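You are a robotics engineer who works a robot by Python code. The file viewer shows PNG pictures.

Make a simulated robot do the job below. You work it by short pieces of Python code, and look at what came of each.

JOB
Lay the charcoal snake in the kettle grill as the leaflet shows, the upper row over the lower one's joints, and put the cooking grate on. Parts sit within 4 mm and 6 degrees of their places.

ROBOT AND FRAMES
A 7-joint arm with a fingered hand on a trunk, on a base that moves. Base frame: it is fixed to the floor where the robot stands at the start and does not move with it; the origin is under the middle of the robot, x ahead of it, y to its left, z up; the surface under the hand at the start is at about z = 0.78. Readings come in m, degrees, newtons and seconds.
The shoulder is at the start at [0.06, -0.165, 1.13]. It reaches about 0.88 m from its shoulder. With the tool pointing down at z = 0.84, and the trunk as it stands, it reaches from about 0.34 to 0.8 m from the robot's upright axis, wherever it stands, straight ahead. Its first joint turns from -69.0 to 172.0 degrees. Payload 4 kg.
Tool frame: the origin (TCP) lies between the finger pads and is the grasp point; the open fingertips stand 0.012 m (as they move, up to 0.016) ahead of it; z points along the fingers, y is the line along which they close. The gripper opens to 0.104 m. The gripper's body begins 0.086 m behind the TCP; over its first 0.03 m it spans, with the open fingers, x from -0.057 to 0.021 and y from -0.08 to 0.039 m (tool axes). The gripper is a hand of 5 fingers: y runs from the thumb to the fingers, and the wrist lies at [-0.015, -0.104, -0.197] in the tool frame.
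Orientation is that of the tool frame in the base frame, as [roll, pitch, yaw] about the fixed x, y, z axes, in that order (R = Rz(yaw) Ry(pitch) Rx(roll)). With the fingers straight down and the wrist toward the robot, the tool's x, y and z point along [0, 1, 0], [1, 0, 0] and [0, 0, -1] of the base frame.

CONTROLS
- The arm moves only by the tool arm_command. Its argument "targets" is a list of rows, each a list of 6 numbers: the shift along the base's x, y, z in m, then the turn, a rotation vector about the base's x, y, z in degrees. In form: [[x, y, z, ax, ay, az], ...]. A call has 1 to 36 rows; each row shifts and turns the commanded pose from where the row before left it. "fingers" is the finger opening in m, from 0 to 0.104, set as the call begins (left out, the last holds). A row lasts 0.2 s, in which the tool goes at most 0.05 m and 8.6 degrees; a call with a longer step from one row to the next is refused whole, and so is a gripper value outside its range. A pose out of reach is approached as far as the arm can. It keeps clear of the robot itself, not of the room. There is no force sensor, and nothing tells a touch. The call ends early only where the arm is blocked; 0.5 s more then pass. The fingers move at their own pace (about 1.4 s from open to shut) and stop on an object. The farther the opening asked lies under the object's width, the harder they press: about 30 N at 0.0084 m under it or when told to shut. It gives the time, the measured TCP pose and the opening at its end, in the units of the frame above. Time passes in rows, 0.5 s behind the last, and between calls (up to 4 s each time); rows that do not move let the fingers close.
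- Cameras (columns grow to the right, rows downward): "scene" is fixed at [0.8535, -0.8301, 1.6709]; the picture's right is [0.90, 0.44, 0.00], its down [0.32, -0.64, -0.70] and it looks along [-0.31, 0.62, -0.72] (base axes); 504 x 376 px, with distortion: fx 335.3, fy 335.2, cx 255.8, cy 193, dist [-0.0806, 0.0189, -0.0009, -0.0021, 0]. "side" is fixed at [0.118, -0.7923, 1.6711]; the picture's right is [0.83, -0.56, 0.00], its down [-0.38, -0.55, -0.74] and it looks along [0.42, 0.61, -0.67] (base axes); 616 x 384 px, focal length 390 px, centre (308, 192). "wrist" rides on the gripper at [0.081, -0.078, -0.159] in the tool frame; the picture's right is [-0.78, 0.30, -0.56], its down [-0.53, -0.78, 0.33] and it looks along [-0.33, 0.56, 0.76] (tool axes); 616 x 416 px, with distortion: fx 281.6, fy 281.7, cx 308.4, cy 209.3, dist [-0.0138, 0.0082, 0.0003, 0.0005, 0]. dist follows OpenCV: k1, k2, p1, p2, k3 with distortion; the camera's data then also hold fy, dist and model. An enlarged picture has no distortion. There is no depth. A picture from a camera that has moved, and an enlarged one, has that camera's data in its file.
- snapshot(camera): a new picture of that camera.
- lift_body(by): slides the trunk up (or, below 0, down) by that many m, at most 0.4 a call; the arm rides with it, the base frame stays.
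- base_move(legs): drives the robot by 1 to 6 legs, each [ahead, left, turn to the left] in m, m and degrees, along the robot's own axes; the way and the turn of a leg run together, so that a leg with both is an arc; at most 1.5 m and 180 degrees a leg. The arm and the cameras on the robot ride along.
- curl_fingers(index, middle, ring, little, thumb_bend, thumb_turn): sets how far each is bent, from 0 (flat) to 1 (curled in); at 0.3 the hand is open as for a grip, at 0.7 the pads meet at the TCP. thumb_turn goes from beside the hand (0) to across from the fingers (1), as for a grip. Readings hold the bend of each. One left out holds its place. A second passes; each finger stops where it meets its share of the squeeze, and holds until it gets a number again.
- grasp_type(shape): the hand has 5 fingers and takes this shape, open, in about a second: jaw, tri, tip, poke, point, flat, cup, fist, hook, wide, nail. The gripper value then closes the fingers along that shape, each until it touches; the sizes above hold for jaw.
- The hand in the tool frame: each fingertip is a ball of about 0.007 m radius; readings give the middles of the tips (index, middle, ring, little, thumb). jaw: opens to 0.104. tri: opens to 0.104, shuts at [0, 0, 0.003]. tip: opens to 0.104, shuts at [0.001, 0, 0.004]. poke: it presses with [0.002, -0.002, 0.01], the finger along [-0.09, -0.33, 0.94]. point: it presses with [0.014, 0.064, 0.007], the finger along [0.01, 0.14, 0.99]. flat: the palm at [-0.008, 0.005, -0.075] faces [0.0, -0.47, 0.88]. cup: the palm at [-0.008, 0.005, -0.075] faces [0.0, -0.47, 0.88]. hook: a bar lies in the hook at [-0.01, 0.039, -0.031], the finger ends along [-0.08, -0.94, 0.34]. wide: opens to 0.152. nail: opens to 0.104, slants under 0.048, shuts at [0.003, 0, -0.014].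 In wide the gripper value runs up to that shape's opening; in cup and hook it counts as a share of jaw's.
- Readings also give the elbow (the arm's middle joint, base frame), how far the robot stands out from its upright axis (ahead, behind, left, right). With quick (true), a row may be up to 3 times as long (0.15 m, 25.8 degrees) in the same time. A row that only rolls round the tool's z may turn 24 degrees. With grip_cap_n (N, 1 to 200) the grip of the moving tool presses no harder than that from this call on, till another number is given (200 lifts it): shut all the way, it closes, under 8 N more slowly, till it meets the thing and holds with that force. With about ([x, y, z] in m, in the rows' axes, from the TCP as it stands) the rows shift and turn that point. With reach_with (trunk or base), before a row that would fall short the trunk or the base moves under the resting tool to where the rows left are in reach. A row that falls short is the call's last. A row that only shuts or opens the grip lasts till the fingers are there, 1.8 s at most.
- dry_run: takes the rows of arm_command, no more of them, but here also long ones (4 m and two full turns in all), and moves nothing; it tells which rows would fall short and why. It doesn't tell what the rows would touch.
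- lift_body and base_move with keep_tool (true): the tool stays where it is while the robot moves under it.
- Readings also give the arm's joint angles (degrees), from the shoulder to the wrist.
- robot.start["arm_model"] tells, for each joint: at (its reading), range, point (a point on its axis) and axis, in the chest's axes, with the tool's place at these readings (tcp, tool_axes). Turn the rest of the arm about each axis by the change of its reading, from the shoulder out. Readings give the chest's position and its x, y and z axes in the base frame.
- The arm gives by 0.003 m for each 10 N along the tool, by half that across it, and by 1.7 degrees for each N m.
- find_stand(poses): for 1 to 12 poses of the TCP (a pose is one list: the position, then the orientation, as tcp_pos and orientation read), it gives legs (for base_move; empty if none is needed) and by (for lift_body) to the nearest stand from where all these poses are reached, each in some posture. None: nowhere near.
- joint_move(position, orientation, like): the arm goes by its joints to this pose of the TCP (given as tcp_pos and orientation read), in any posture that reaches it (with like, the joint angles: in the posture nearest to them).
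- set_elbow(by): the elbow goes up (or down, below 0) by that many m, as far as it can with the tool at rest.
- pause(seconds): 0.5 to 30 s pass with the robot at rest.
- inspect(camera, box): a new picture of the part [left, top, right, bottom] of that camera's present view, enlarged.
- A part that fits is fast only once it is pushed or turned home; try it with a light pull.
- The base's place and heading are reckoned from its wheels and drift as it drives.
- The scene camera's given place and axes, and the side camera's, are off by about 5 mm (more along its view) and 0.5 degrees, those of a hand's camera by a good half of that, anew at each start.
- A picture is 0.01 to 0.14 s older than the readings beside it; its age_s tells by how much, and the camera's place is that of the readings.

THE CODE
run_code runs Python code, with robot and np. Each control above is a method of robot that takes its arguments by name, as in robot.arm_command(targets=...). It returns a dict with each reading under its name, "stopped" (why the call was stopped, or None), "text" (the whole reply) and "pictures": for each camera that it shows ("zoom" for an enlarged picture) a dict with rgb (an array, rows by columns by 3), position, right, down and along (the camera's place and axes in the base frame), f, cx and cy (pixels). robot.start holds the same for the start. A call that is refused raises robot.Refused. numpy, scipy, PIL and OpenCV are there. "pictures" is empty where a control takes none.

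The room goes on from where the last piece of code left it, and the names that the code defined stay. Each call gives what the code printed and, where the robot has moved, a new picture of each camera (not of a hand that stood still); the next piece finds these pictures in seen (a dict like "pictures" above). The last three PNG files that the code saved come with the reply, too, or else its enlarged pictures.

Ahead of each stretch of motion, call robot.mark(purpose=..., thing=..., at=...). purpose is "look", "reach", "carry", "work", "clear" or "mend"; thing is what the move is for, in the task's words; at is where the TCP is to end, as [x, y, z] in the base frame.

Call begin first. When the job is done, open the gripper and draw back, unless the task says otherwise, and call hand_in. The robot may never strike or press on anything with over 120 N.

Request:
begin()

```text
The code runs in /workdir/runs/start0.
clock: 0.0
tcp_pos: [0.5189, -0.0593, 1.1417]
orientation: [-179.9, 0.0, 89.9]
finger_gap: 0.1037
shape: jaw
bend: [0.3, 0.3, 0.3, 0.3, 0.3, 0.97]
fingertips: [[0.0068, 0.0584, 0.0025], [-0.0105, 0.0593, 0.0043], [-0.0287, 0.059, 0.0], [-0.0434, 0.057, -0.019], [0.0002, -0.059, 0.0019]]
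joint angles: [101.0, 35.4, -65.0, 108.2, -107.7, 104.7, -114.2]
elbow: [0.3407, -0.3474, 1.1953]
trunk travel left (down, up): [-0.625, 0.285]
robot x, y, heading: [0.0003, 0.0028, -0.1]
stands out: [0.595, 0.24, 0.24, 0.424]
chest position: [0.0027, -0.0027, 1.1299]
chest axes: [[1.0, 0.0, -0.0027], [0.0, 1.0, 0.0021], [0.0027, -0.0021, 1.0]]
at 0 s; pictures: scene, wrist, side
```

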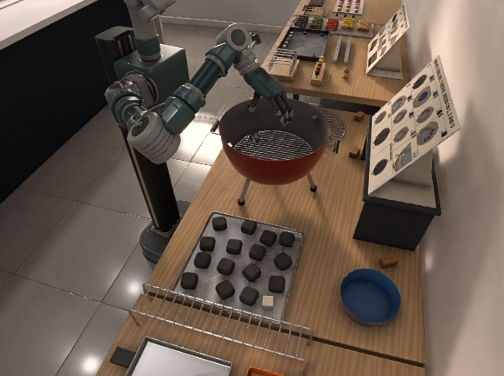

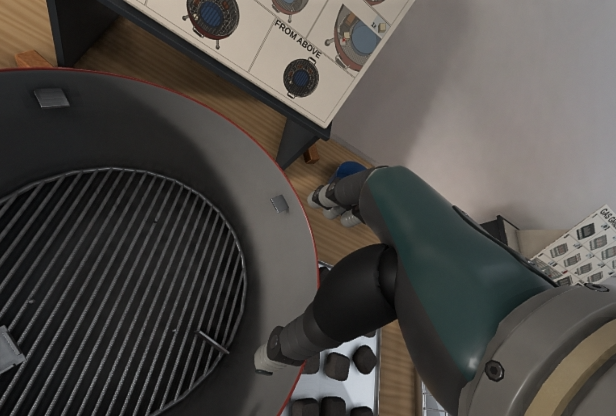

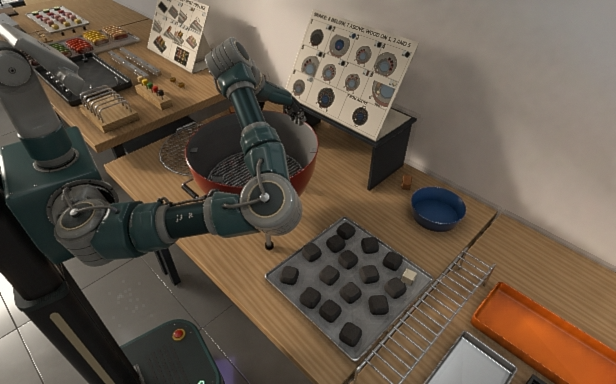

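```python
from PIL import Image
import cv2
print(robot.start.keys())
r=robot.inspect(camera="side",box=[285,5,425,145])
print(r['text'])
z=r['pictures']['zoom']; print({k:(v if k!='rgb' else v.shape) for k,v in z.items()})
Image.fromarray(z['rgb']).save('a.png')
print(robot.start['arm_model'])
```

```text
dict_keys(['stopped', 'text', 'clock', 'tcp_pos', 'orientation', 'finger_gap', 'shape', 'bend', 'fingertips', 'joint angles', 'elbow', 'trunk travel left (down, up)', 'robot x, y, heading', 'stands out', 'chest position', 'chest axes', 'pictures', 'arm_model'])
2.74 times; it has an f, cx and cy of its own
{'position': array([ 0.118 , -0.7923,  1.6711]), 'right': array([ 0.8251, -0.565 ,  0.    ]), 'down': array([-0.3791, -0.5536, -0.7415]), 'along': array([ 0.419 ,  0.6118, -0.6709]), 'f': 1068.5, 'cx': 179.1, 'cy': 512.9, 'age_s': 0.042, 'rgb': (384, 616, 3)}
{'at': [100.96, 35.43, -65.05, 108.22, -107.71, 104.66, -114.16], 'range': [[-66.0, 170.0], [-23.0, 147.0], [-147.0, 147.0], [2.0, 144.0], [-164.0, 164.0], [-115.0, 115.0], [-172.0, 172.0]], 'point': [[0.057, -0.0926, 0.0003], [0.057, -0.1626, 0.0004], [0.1385, -0.2217, 0.0166], [0.3375, -0.3448, 0.0645], [0.3721, -0.2607, 0.1156], [0.4075, -0.0683, 0.2111], [0.4407, -0.0685, 0.1672]], 'axis': [[0.0, -1.0, 0.0021], [0.1928, -0.0021, -0.9812], [0.7995, -0.5794, 0.1584], [-0.4148, -0.3419, 0.8432], [0.1628, 0.8839, 0.4385], [-0.7266, 0.408, -0.5528], [0.6046, -0.0025, -0.7965]], 'slides': [False, False, False, False, False, False, False], 'tcp': [0.5126, -0.0539, 0.0141], 'tool_axes': [[0.0004, 1.0, -0.0028], [1.0, -0.0004, 0.0035], [0.0035, -0.0028, -1.0]]}
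at 0 s; pictures: a.png
```

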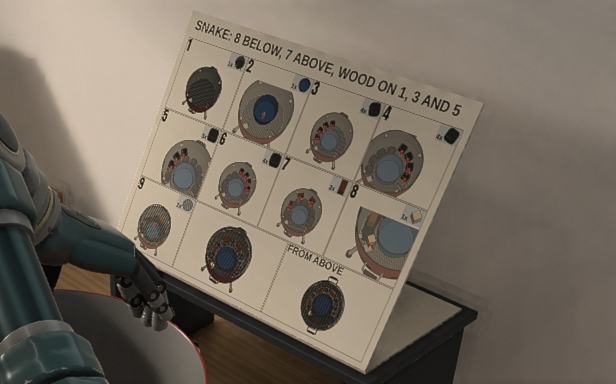

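```python
def zoom(cam,box,name=None,up=1):
    r=robot.inspect(camera=cam,box=list(box))
    z=r['pictures']['zoom']
    if name:
        im=Image.fromarray(z['rgb'])
        if up!=1: im=im.resize((int(im.width*up),int(im.height*up)),Image.LANCZOS)
        im.save(name)
    return z
z1=zoom('side',[290,20,370,70],'a.png',2)
z2=zoom('side',[335,35,415,85],'b.png',2)
z3=zoom('side',[285,55,365,105],'c.png',2)
print(z1['f'])
```

```text
2991.7
at 0 s; pictures: a.png, b.png, c.png
```

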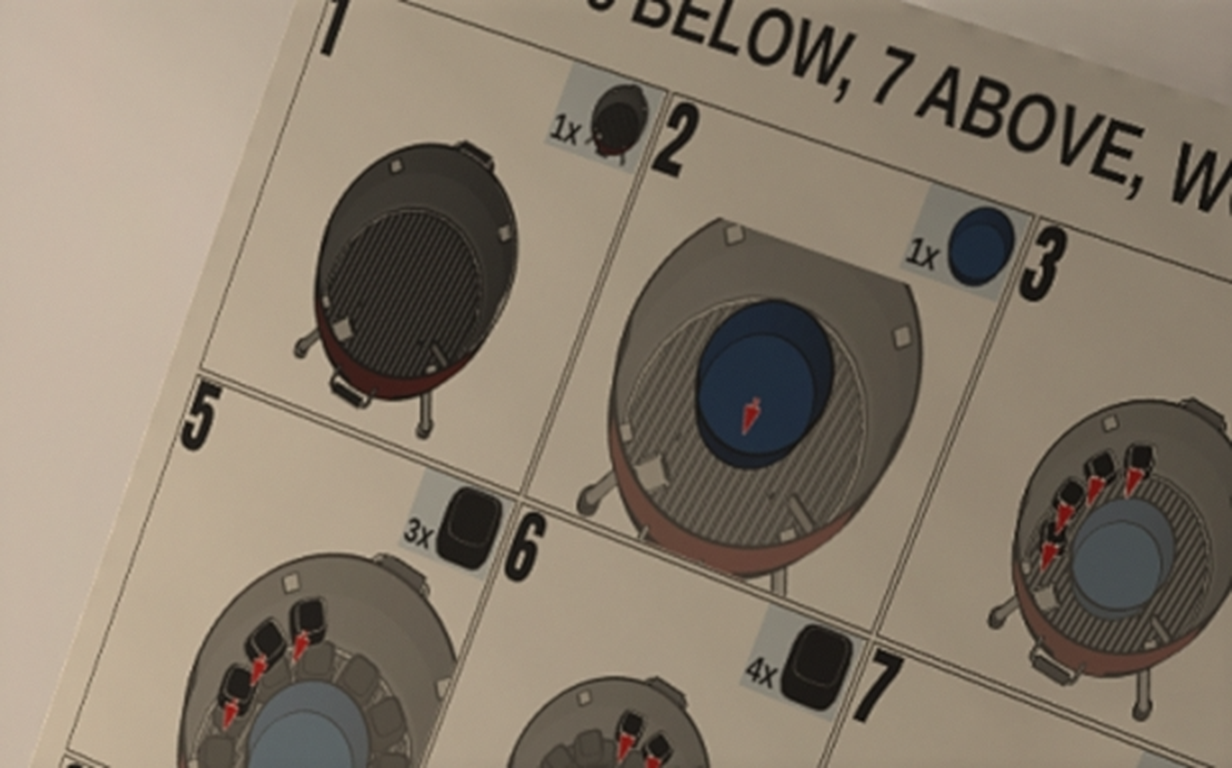

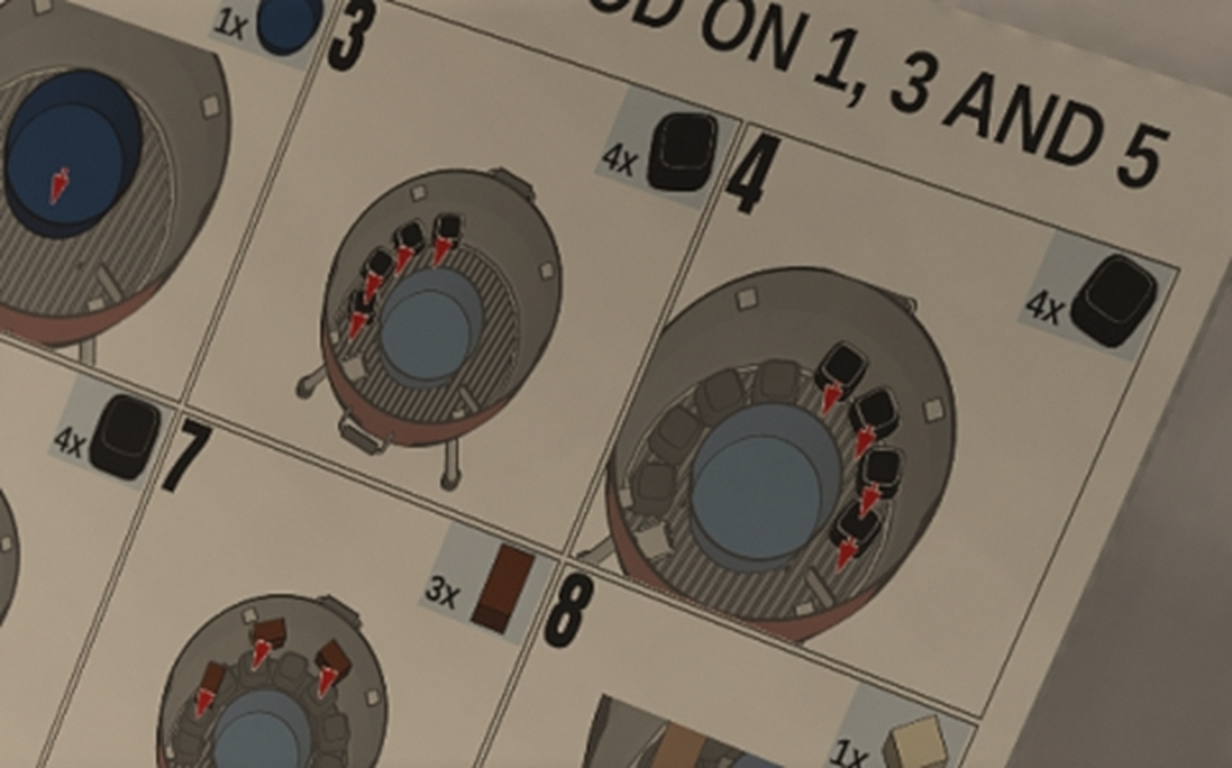

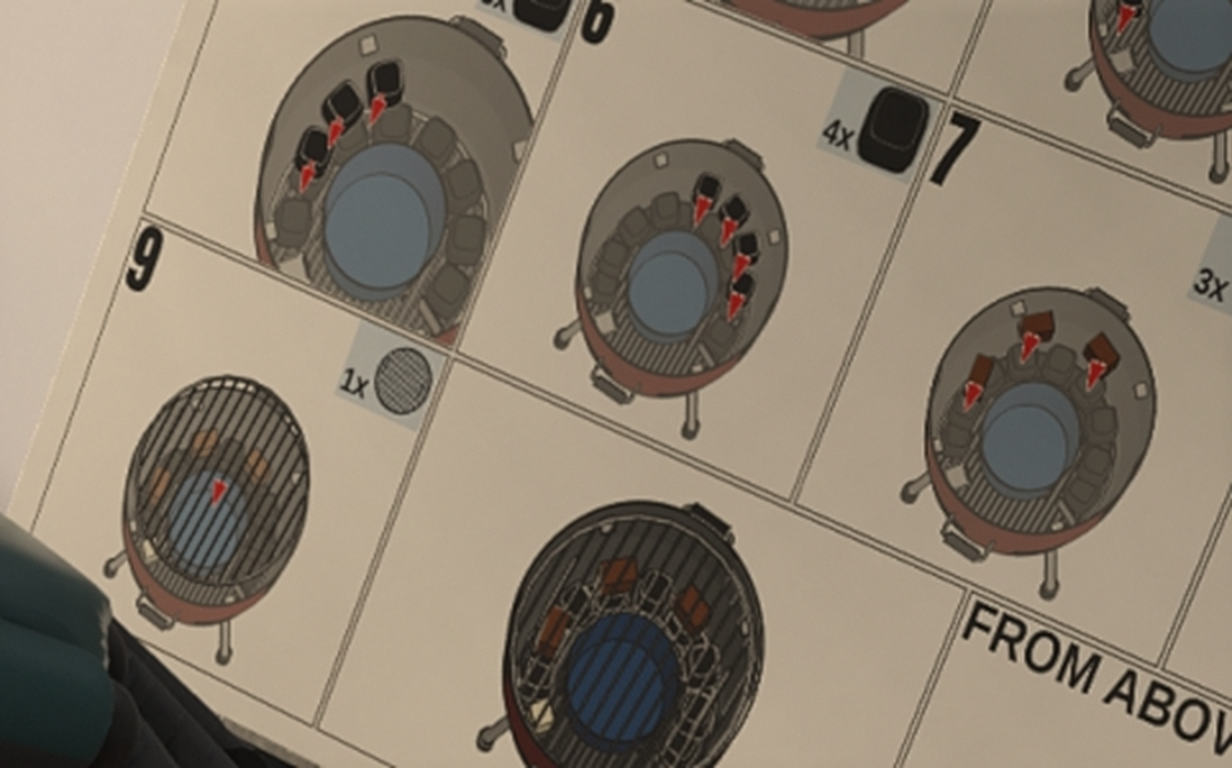

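```python
z1=zoom('wrist',[265,45,340,110],'a.png',2)
z2=zoom('wrist',[315,0,395,80],'b.png',2)
z3=zoom('wrist',[170,0,260,60],'c.png',2)
print(z1['f'],z2['f'])
```

```text
1791.7 1453.5
at 0 s; pictures: a.png, b.png, c.png
```

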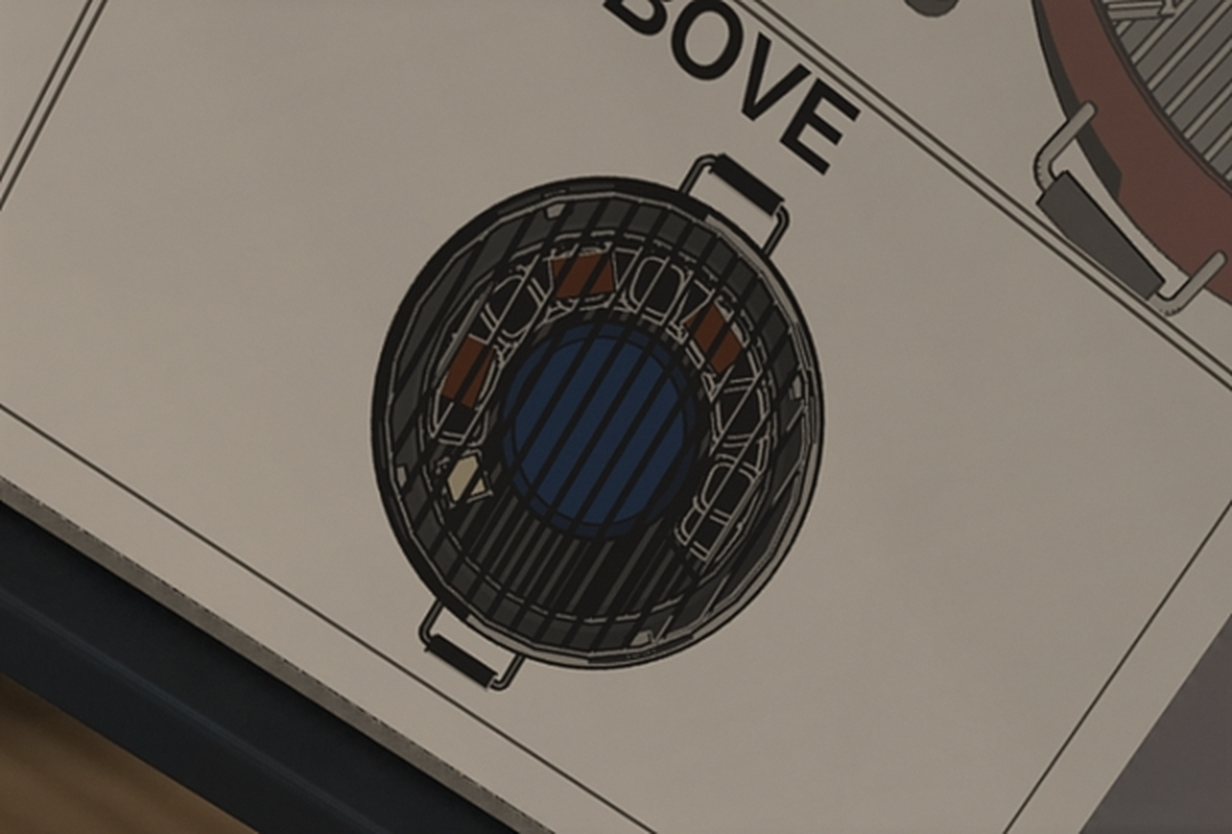

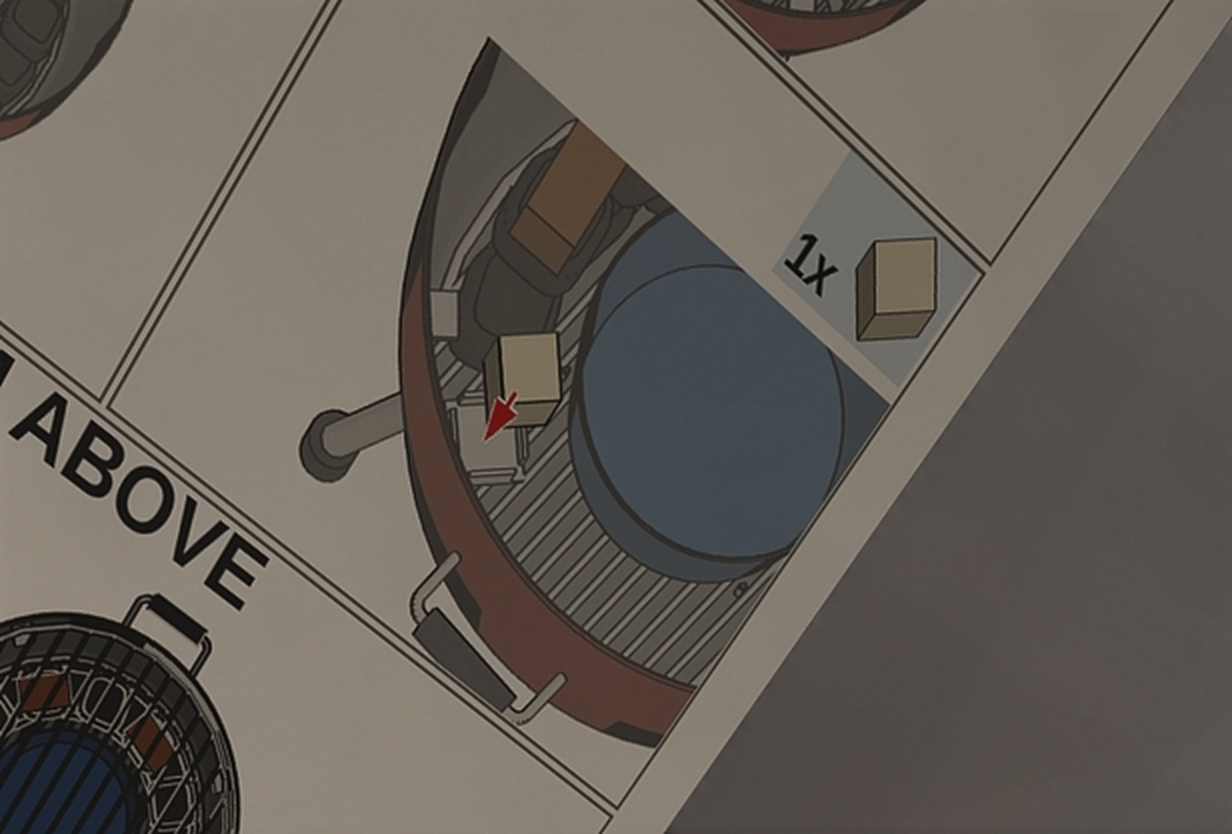

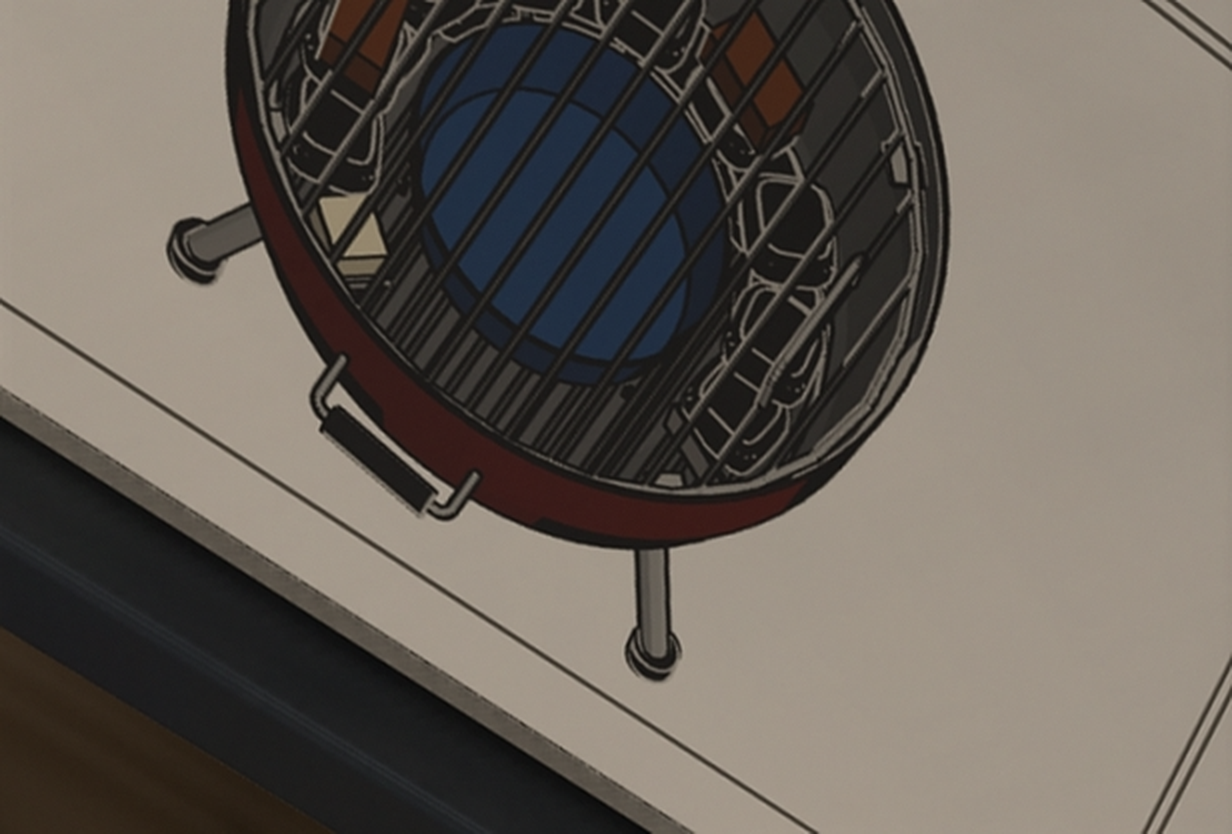

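```python
z1=zoom('scene',[205,80,375,210],'a.png',2.4)
z2=zoom('scene',[165,200,325,330],'b.png',2.4)
z3=zoom('side',[150,90,330,230],'c.png',2)
```

```text
at 0 s; pictures: a.png, b.png, c.png
```

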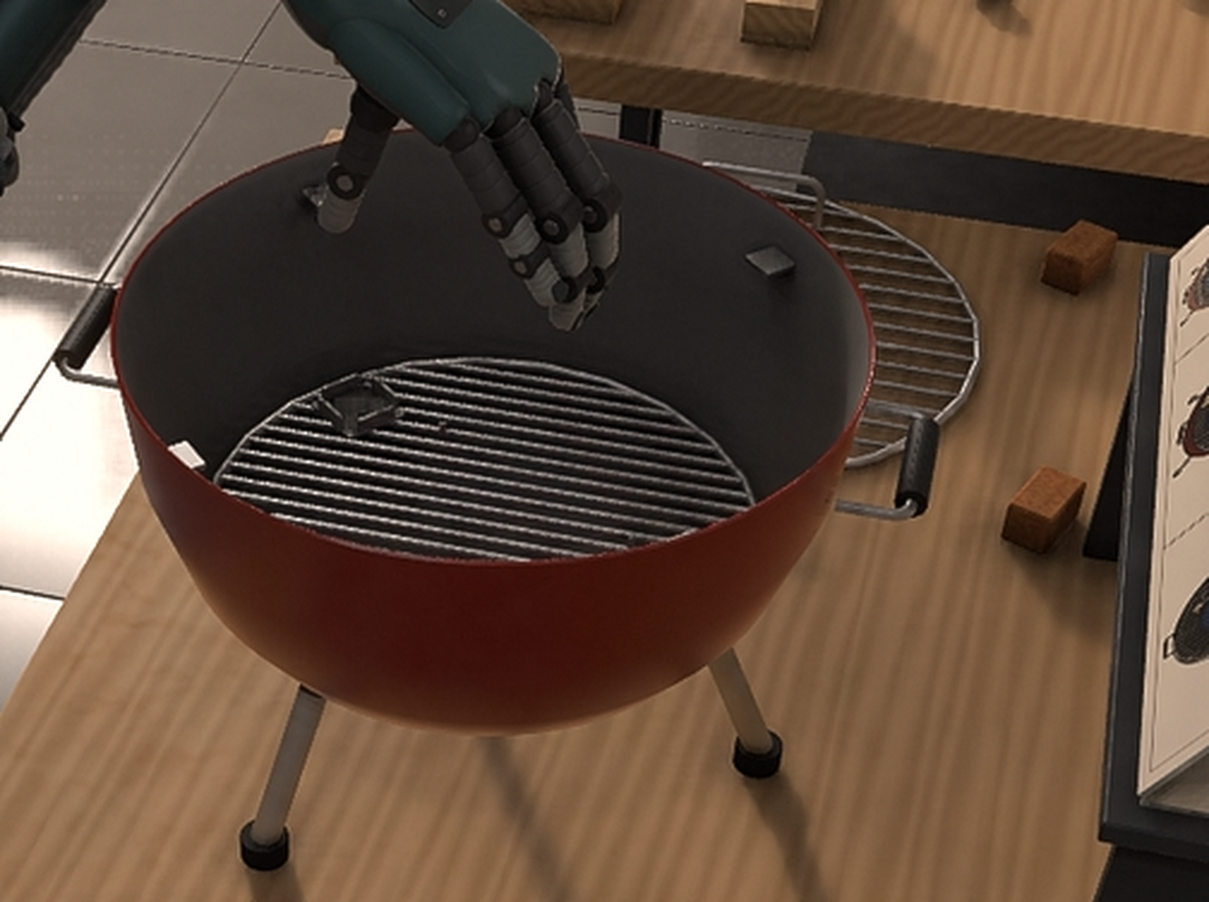

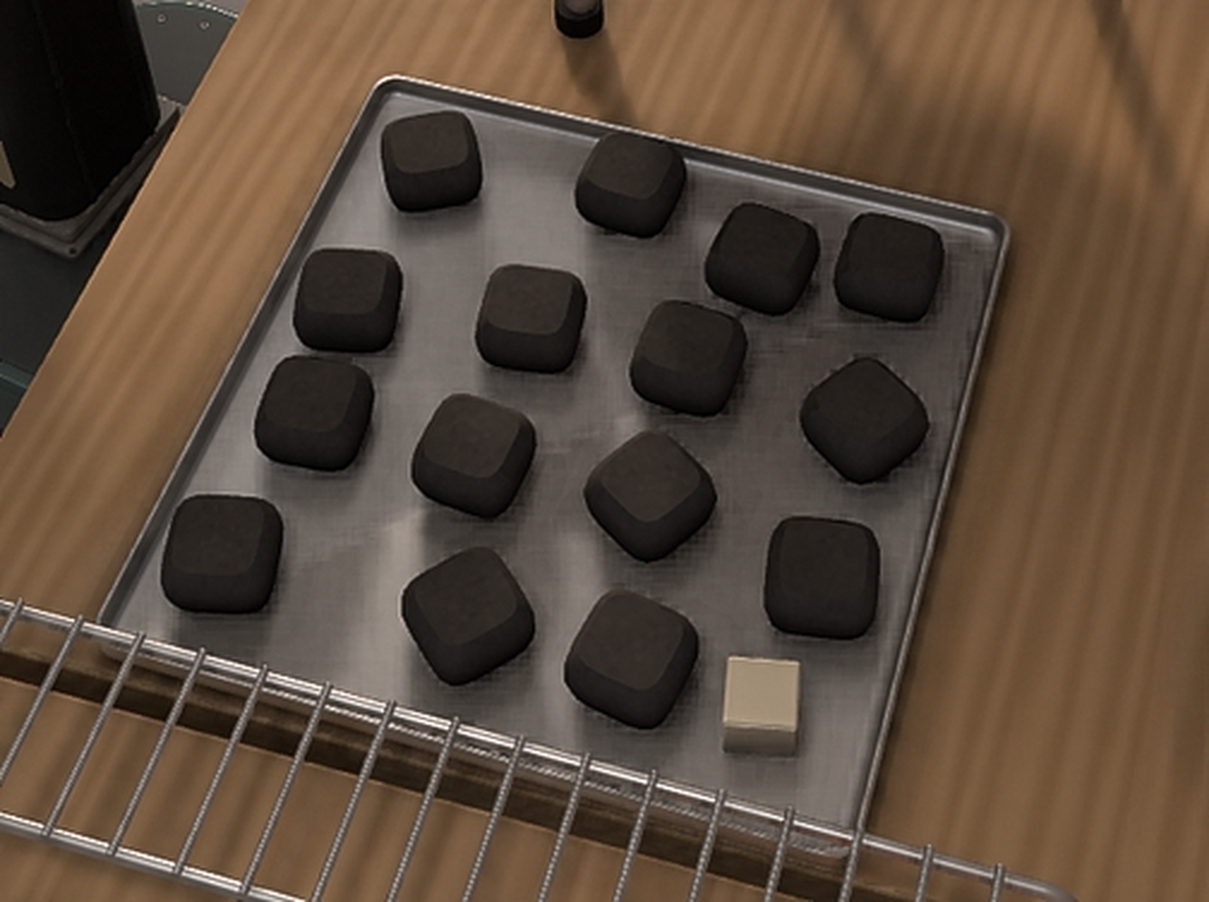

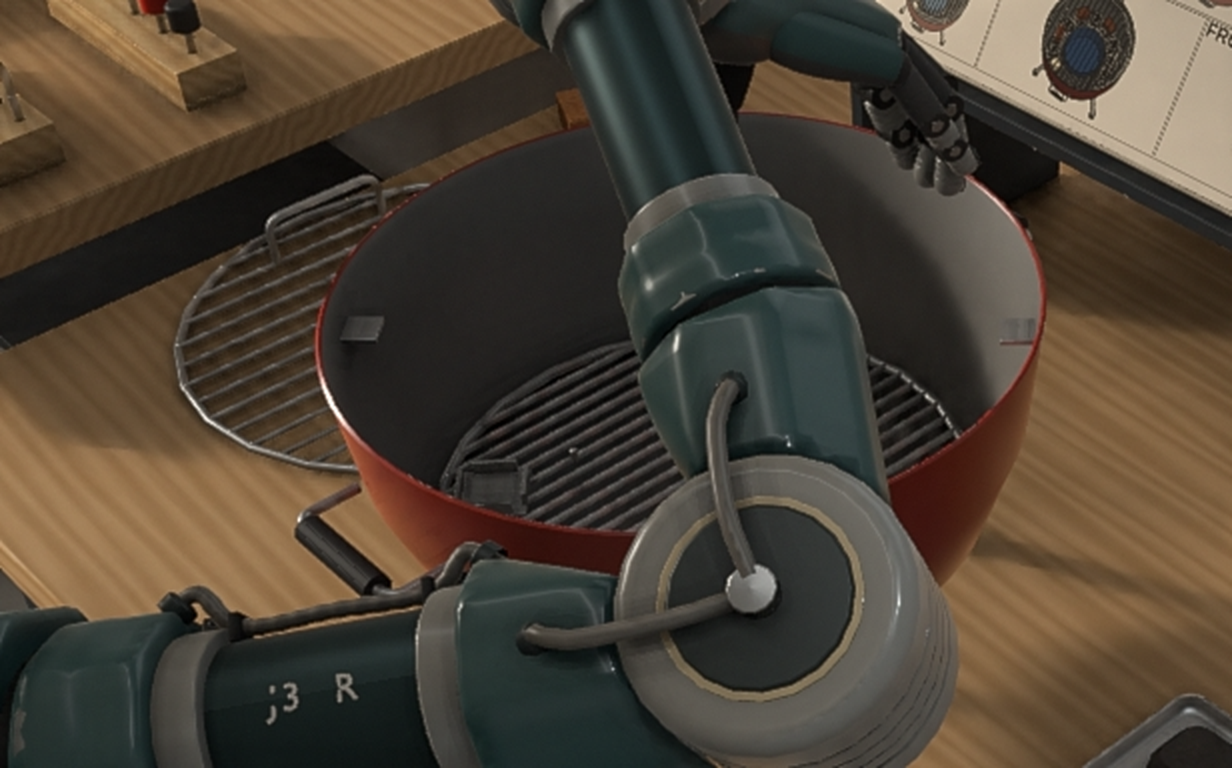

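```python
from scipy.spatial.transform import Rotation as Rot
from scipy.optimize import least_squares
np.set_printoptions(precision=4,suppress=True,linewidth=160)
for k,v in robot.start['pictures'].items(): print(k,{a:(b if a!='rgb' else b.shape) for a,b in v.items()})
S0=robot.start['pictures']
w1=zoom('wrist',[0,140,280,416],'a.png',2)
w2=zoom('wrist',[0,40,330,260],'b.png',2)
w3=zoom('side',[250,170,480,370],'c.png',2)
print(w1['rgb'].shape,w2['rgb'].shape)
```

```text
scene {'position': array([ 0.8535, -0.8301,  1.6709]), 'right': array([0.8962, 0.4436, 0.    ]), 'down': array([ 0.3182, -0.6429, -0.6967]), 'along': array([-0.3091,  0.6244, -0.7173]), 'f': 335.3, 'cx': 255.8, 'cy': 193.0, 'fy': 335.2, 'dist': array([-0.0806,  0.0189, -0.0009, -0.0021,  0.    ]), 'model': 'radial', 'age_s': 0.039, 'rgb': (376, 504, 3)}
wrist {'position': array([0.4409, 0.0222, 1.3011]), 'right': array([ 0.2976, -0.7771,  0.5547]), 'down': array([-0.7784, -0.5339, -0.3303]), 'along': array([ 0.5527, -0.3334, -0.7638]), 'f': 281.6, 'cx': 308.4, 'cy': 209.3, 'fy': 281.7, 'dist': array([-0.0138,  0.0082,  0.0003,  0.0005,  0.    ]), 'model': 'radial', 'age_s': 0.052, 'rgb': (416, 616, 3)}
side {'position': array([ 0.118 , -0.7923,  1.6711]), 'right': array([ 0.8251, -0.565 ,  0.    ]), 'down': array([-0.3791, -0.5536, -0.7415]), 'along': array([ 0.419 ,  0.6118, -0.6709]), 'f': 389.5, 'cx': 308.0, 'cy': 192.0, 'age_s': 0.042, 'rgb': (384, 616, 3)}
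(417, 616, 3) (417, 616, 3)
at 0 s; pictures: a.png, b.png, c.png
```

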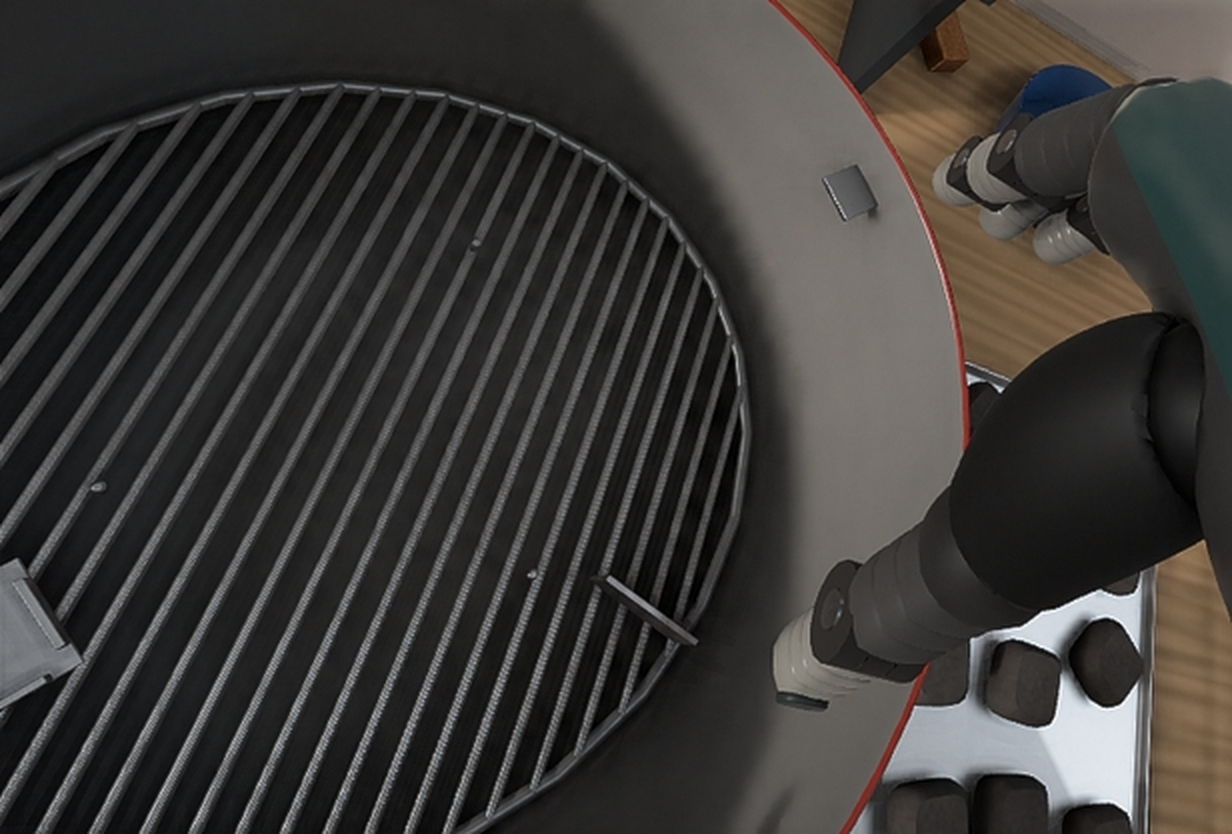

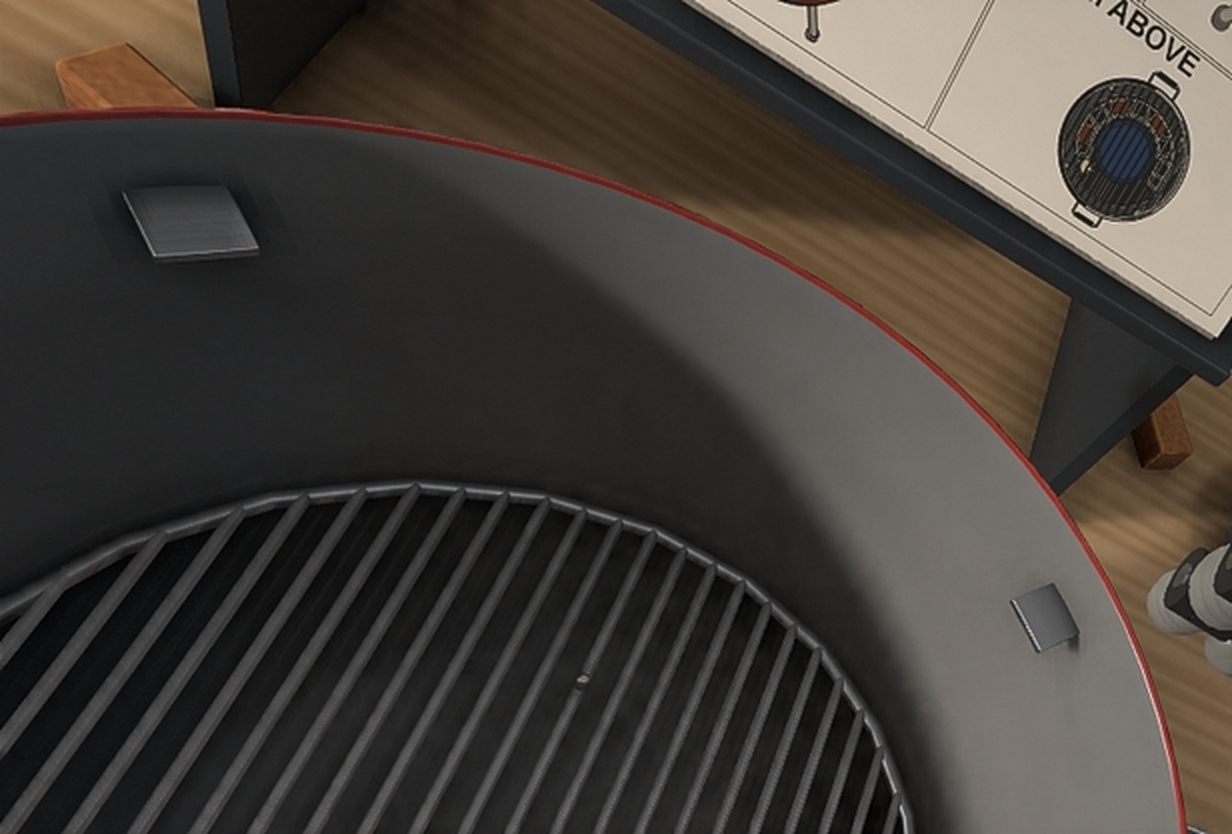

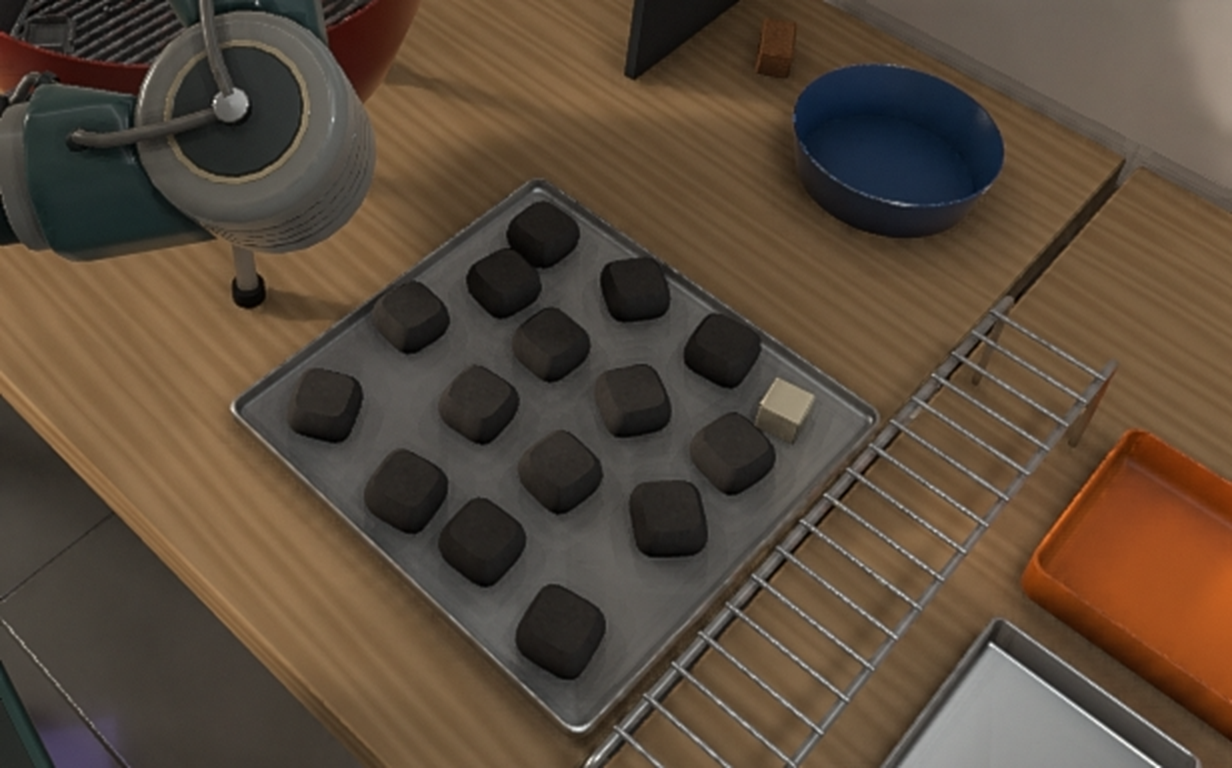

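```python
def camR(c):
    R=np.array([c['right'],c['down'],c['along']]).T
    U,s,Vt=np.linalg.svd(R); return U@Vt
def ray(c,u,v):
    fy=c.get('fy',c['f'])
    if 'dist' in c and c['dist'] is not None:
        K=np.array([[c['f'],0,c['cx']],[0,fy,c['cy']],[0,0,1]])
        x,y=cv2.undistortPoints(np.array([[[u,v]]],float),K,np.array(c['dist']))[0,0]
    else: x,y=(u-c['cx'])/c['f'],(v-c['cy'])/fy
    d=camR(c)@np.array([x,y,1.]); return np.array(c['position']),d/np.linalg.norm(d)
def proj(c,P):
    P=np.atleast_2d(P); q=(P-c['position'])@camR(c)
    x,y=q[:,0]/q[:,2],q[:,1]/q[:,2]
    if 'dist' in c and c['dist'] is not None:
        k1,k2,p1,p2,k3=c['dist']; r2=x*x+y*y; k=1+k1*r2+k2*r2*r2+k3*r2**3
        x,y=x*k+2*p1*x*y+p2*(r2+2*x*x), y*k+p1*(r2+2*y*y)+2*p2*x*y
    return np.stack([x*c['f']+c['cx'],y*c.get('fy',c['f'])+c['cy']],1)
def onz(c,u,v,z):
    o,d=ray(c,u,v); return o+d*(z-o[2])/d[2]
def tri(obs):
    A=np.zeros((3,3));b=np.zeros(3);rs=[ray(*o) for o in obs]
    for o,d in rs:
        M=np.eye(3)-np.outer(d,d);A+=M;b+=M@o
    P=np.linalg.solve(A,b)
    return P,[round(float(np.linalg.norm(np.cross(P-o,d))),4) for o,d in rs]
sc1=zoom('scene',[205,80,375,210]); sc2=zoom('scene',[165,200,325,330]); sd1=zoom('side',[150,90,330,230]); sd2=w3
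def o(c,u,v,s): return (c,u/s,v/s)
print('pin L',tri([o(sc1,442,426,2.4),o(sd1,574,451,2),o(w1,98,487,2)]))
print('pin far',tri([o(sc1,633,538,2.4),o(w1,476,243,2)]))
print('tab FL',tri([o(sc1,770,262,2.4),o(w2,190,220,2)]))
print('tab FR',tri([o(sd1,1019,330,2),o(w2,1045,618,2),o(w1,850,192,2)]))
print('tab NL',tri([o(sd1,362,328,2),o(sc1,315,195,2.4)]))
print('holder',tri([o(sd1,493,487,2),o(sc1,357,405,2.4)]))
print('tray corner',tri([o(sc2,388,78,2.4),o(sd2,234,407,2)]))
print('tray corner',tri([o(sc2,1004,216,2.4),o(sd2,537,182,2)]))
print('cube top',tri([o(sc2,762,690,2.4),o(sd2,787,400,2)]))
print('briq top',tri([o(sc2,222,535,2.4),o(sd2,560,620,2)]))
print('briq top',tri([o(sc2,429,143,2.4),o(sd2,324,394,2)]))
print('foot',tri([o(sc1,265,845,2.4),o(sd2,249,292,2)]))
```

```text
pin L (array([0.4446, 0.092 , 0.9194]), [0.004, 0.0042, 0.003])
pin far (array([0.5716, 0.0475, 0.9146]), [0.0019, 0.0019])
tab FL (array([0.5905, 0.1729, 1.0127]), [0.0004, 0.0004])
tab FR (array([ 0.6312, -0.0631,  1.0184]), [0.0055, 0.0029, 0.0027])
tab NL (array([0.3559, 0.1195, 1.0228]), [0.0044, 0.0044])
holder (array([0.3964, 0.0877, 0.92  ]), [0.0039, 0.0039])
tray corner (array([ 0.38  , -0.2065,  0.7892]), [0.0019, 0.0019])
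tray corner (array([ 0.6943, -0.1534,  0.7913]), [0.0005, 0.0005])
cube top (array([ 0.6949, -0.4319,  0.8086]), [0.002, 0.002])
briq top (array([ 0.4613, -0.4701,  0.8085]), [0.002, 0.002])
briq top (array([ 0.4308, -0.2474,  0.8101]), [0.0027, 0.0027])
foot (array([ 0.4436, -0.1178,  0.7843]), [0.0021, 0.0021])
at 0 s; pictures: 015_zoom.png, 016_zoom.png, 017_zoom.png
```

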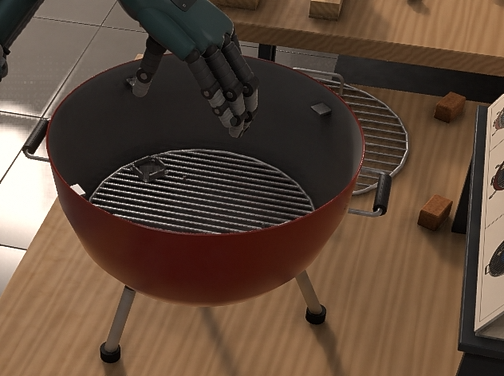

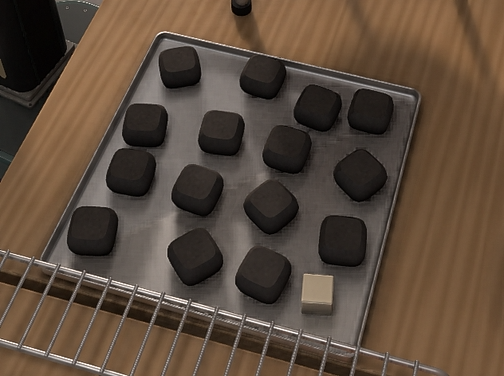

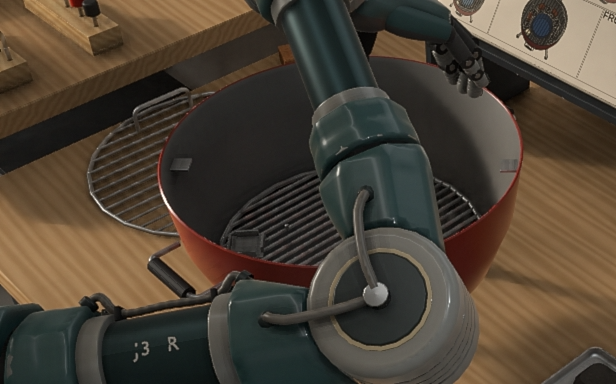

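```python
import time
def warp(c,P):
    H,W,_=P.shape
    uv=proj(c,P.reshape(-1,3)).reshape(H,W,2)-0.5
    dep=((P.reshape(-1,3)-c['position'])@camR(c))[:,2].reshape(H,W)
    im=cv2.remap(np.ascontiguousarray(c['rgb']),uv[...,0].astype('f4'),uv[...,1].astype('f4'),cv2.INTER_CUBIC)
    h,w=c['rgb'].shape[:2]
    m=(uv[...,0]>=1)&(uv[...,0]<w-2)&(uv[...,1]>=1)&(uv[...,1]<h-2)&(dep>0)
    return im,m
def grid(cx,cy,z,half,res,halfy=None):
    # picture: up = +x, left = +y
    halfy=halfy or half
    n=int(round(2*half/res)); m=int(round(2*halfy/res))
    X=cx+half-(np.arange(n)+.5)*res; Y=cy+halfy-(np.arange(m)+.5)*res
    P=np.zeros((n,m,3));P[...,0]=X[:,None];P[...,1]=Y[None,:];P[...,2]=z
    return P
def ortho(cs,cx,cy,z,half,res,halfy=None):
    P=grid(cx,cy,z,half,res,halfy); out=np.zeros(P.shape,np.uint8)
    for c in sorted(cs,key=lambda c:c['f']):
        im,m=warp(c,P); out[m]=im[m]
    return out
def tiles(cam,box,mag=4,size=None):
    W,H={'wrist':(616,416),'side':(616,384),'scene':(504,376)}[cam]
    w,h=W/mag,H/mag; l,t,r,b=box
    nx=max(1,int(np.ceil((r-l-w)/(w*.85)))+1); ny=max(1,int(np.ceil((b-t-h)/(h*.85)))+1)
    out=[]
    for x in (np.linspace(l,r-w,nx) if nx>1 else [(l+r-w)/2]):
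        for y in (np.linspace(t,b-h,ny) if ny>1 else [(t+b-h)/2]):
            x=min(max(x,0),W-w);y=min(max(y,0),H-h)
            out.append(zoom(cam,[int(x),int(y),int(x+w),int(y+h)]))
    return out
def gam(im,g=0.6): return (255*(im/255.)**g).astype(np.uint8)
def save(im,name,up=1):
    im=Image.fromarray(im)
    if up!=1: im=im.resize((int(im.width*up),int(im.height*up)),Image.LANCZOS)
    im.save(name)
t0=time.time()
W0=tiles('wrist',[0,60,330,416],3); print(len(W0),time.time()-t0)
SC0=tiles('scene',[210,90,380,200],5); SD0=tiles('side',[155,105,325,200],5)
save(gam(ortho(W0,0.495,0.03,0.912,0.18,0.0004)),'a.png')
save(gam(ortho(SC0,0.495,0.03,0.912,0.18,0.0004)),'b.png')
save(gam(ortho(SD0,0.495,0.03,0.912,0.18,0.0004)),'c.png')
```

```text
6 4.937835931777954
at 0 s; pictures: a.png, b.png, c.png
```

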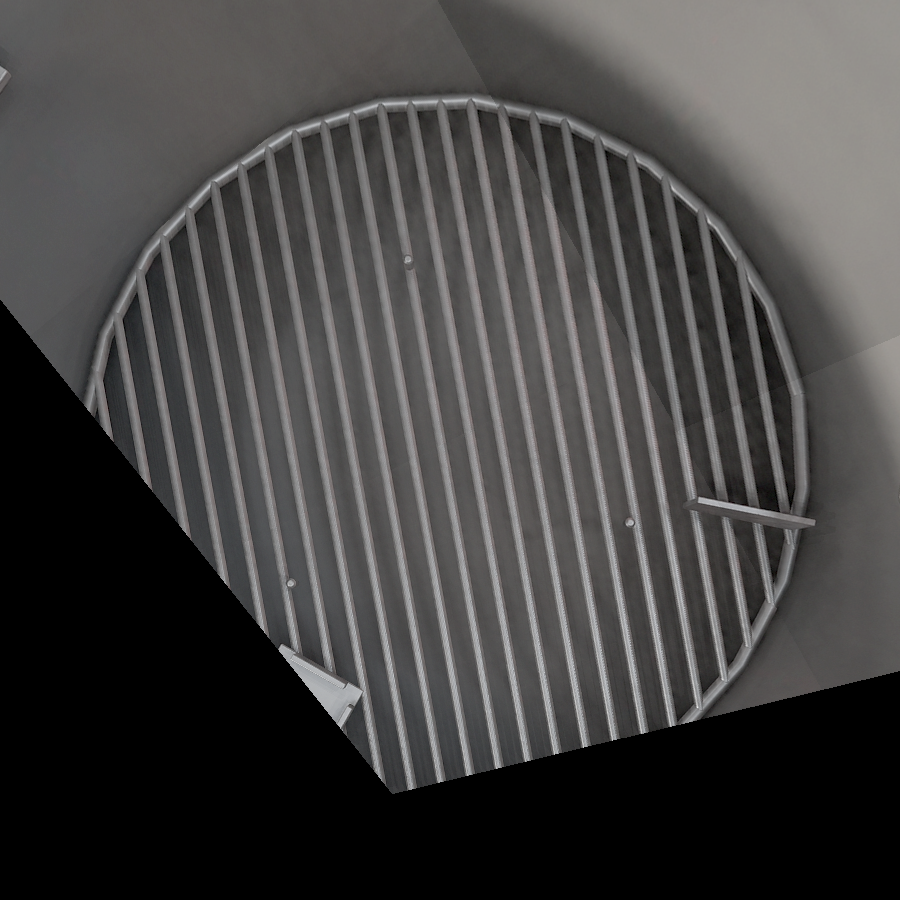

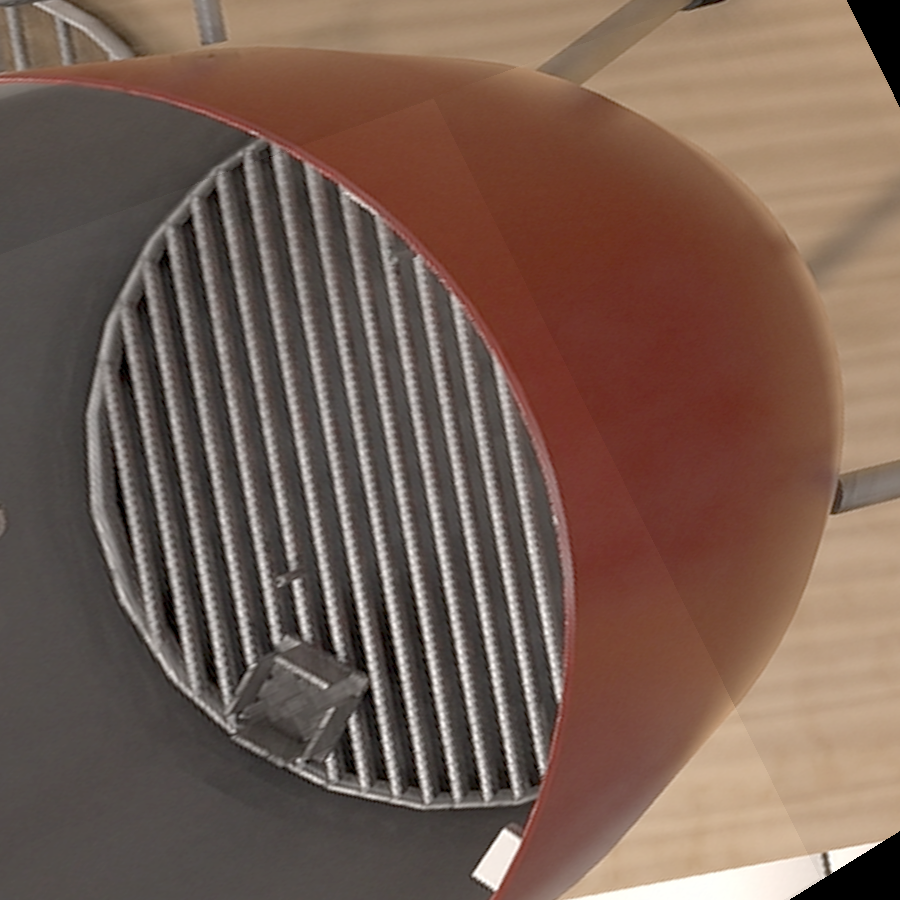

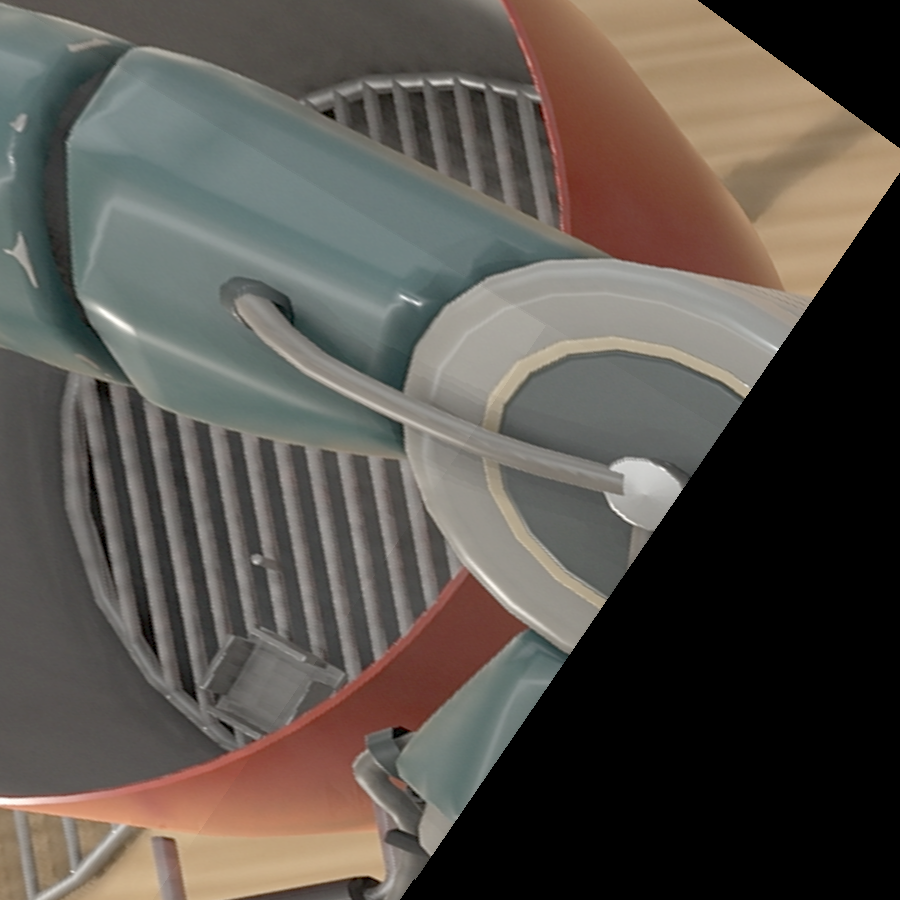

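```python
ls=zoom('side',[285,5,425,145],'a.png',2)
lc=zoom('scene',[345,45,485,205],'b.png',2.4)
lw=zoom('wrist',[130,0,420,140],'c.png',2)
```

```text
at 0 s; pictures: a.png, b.png, c.png
```

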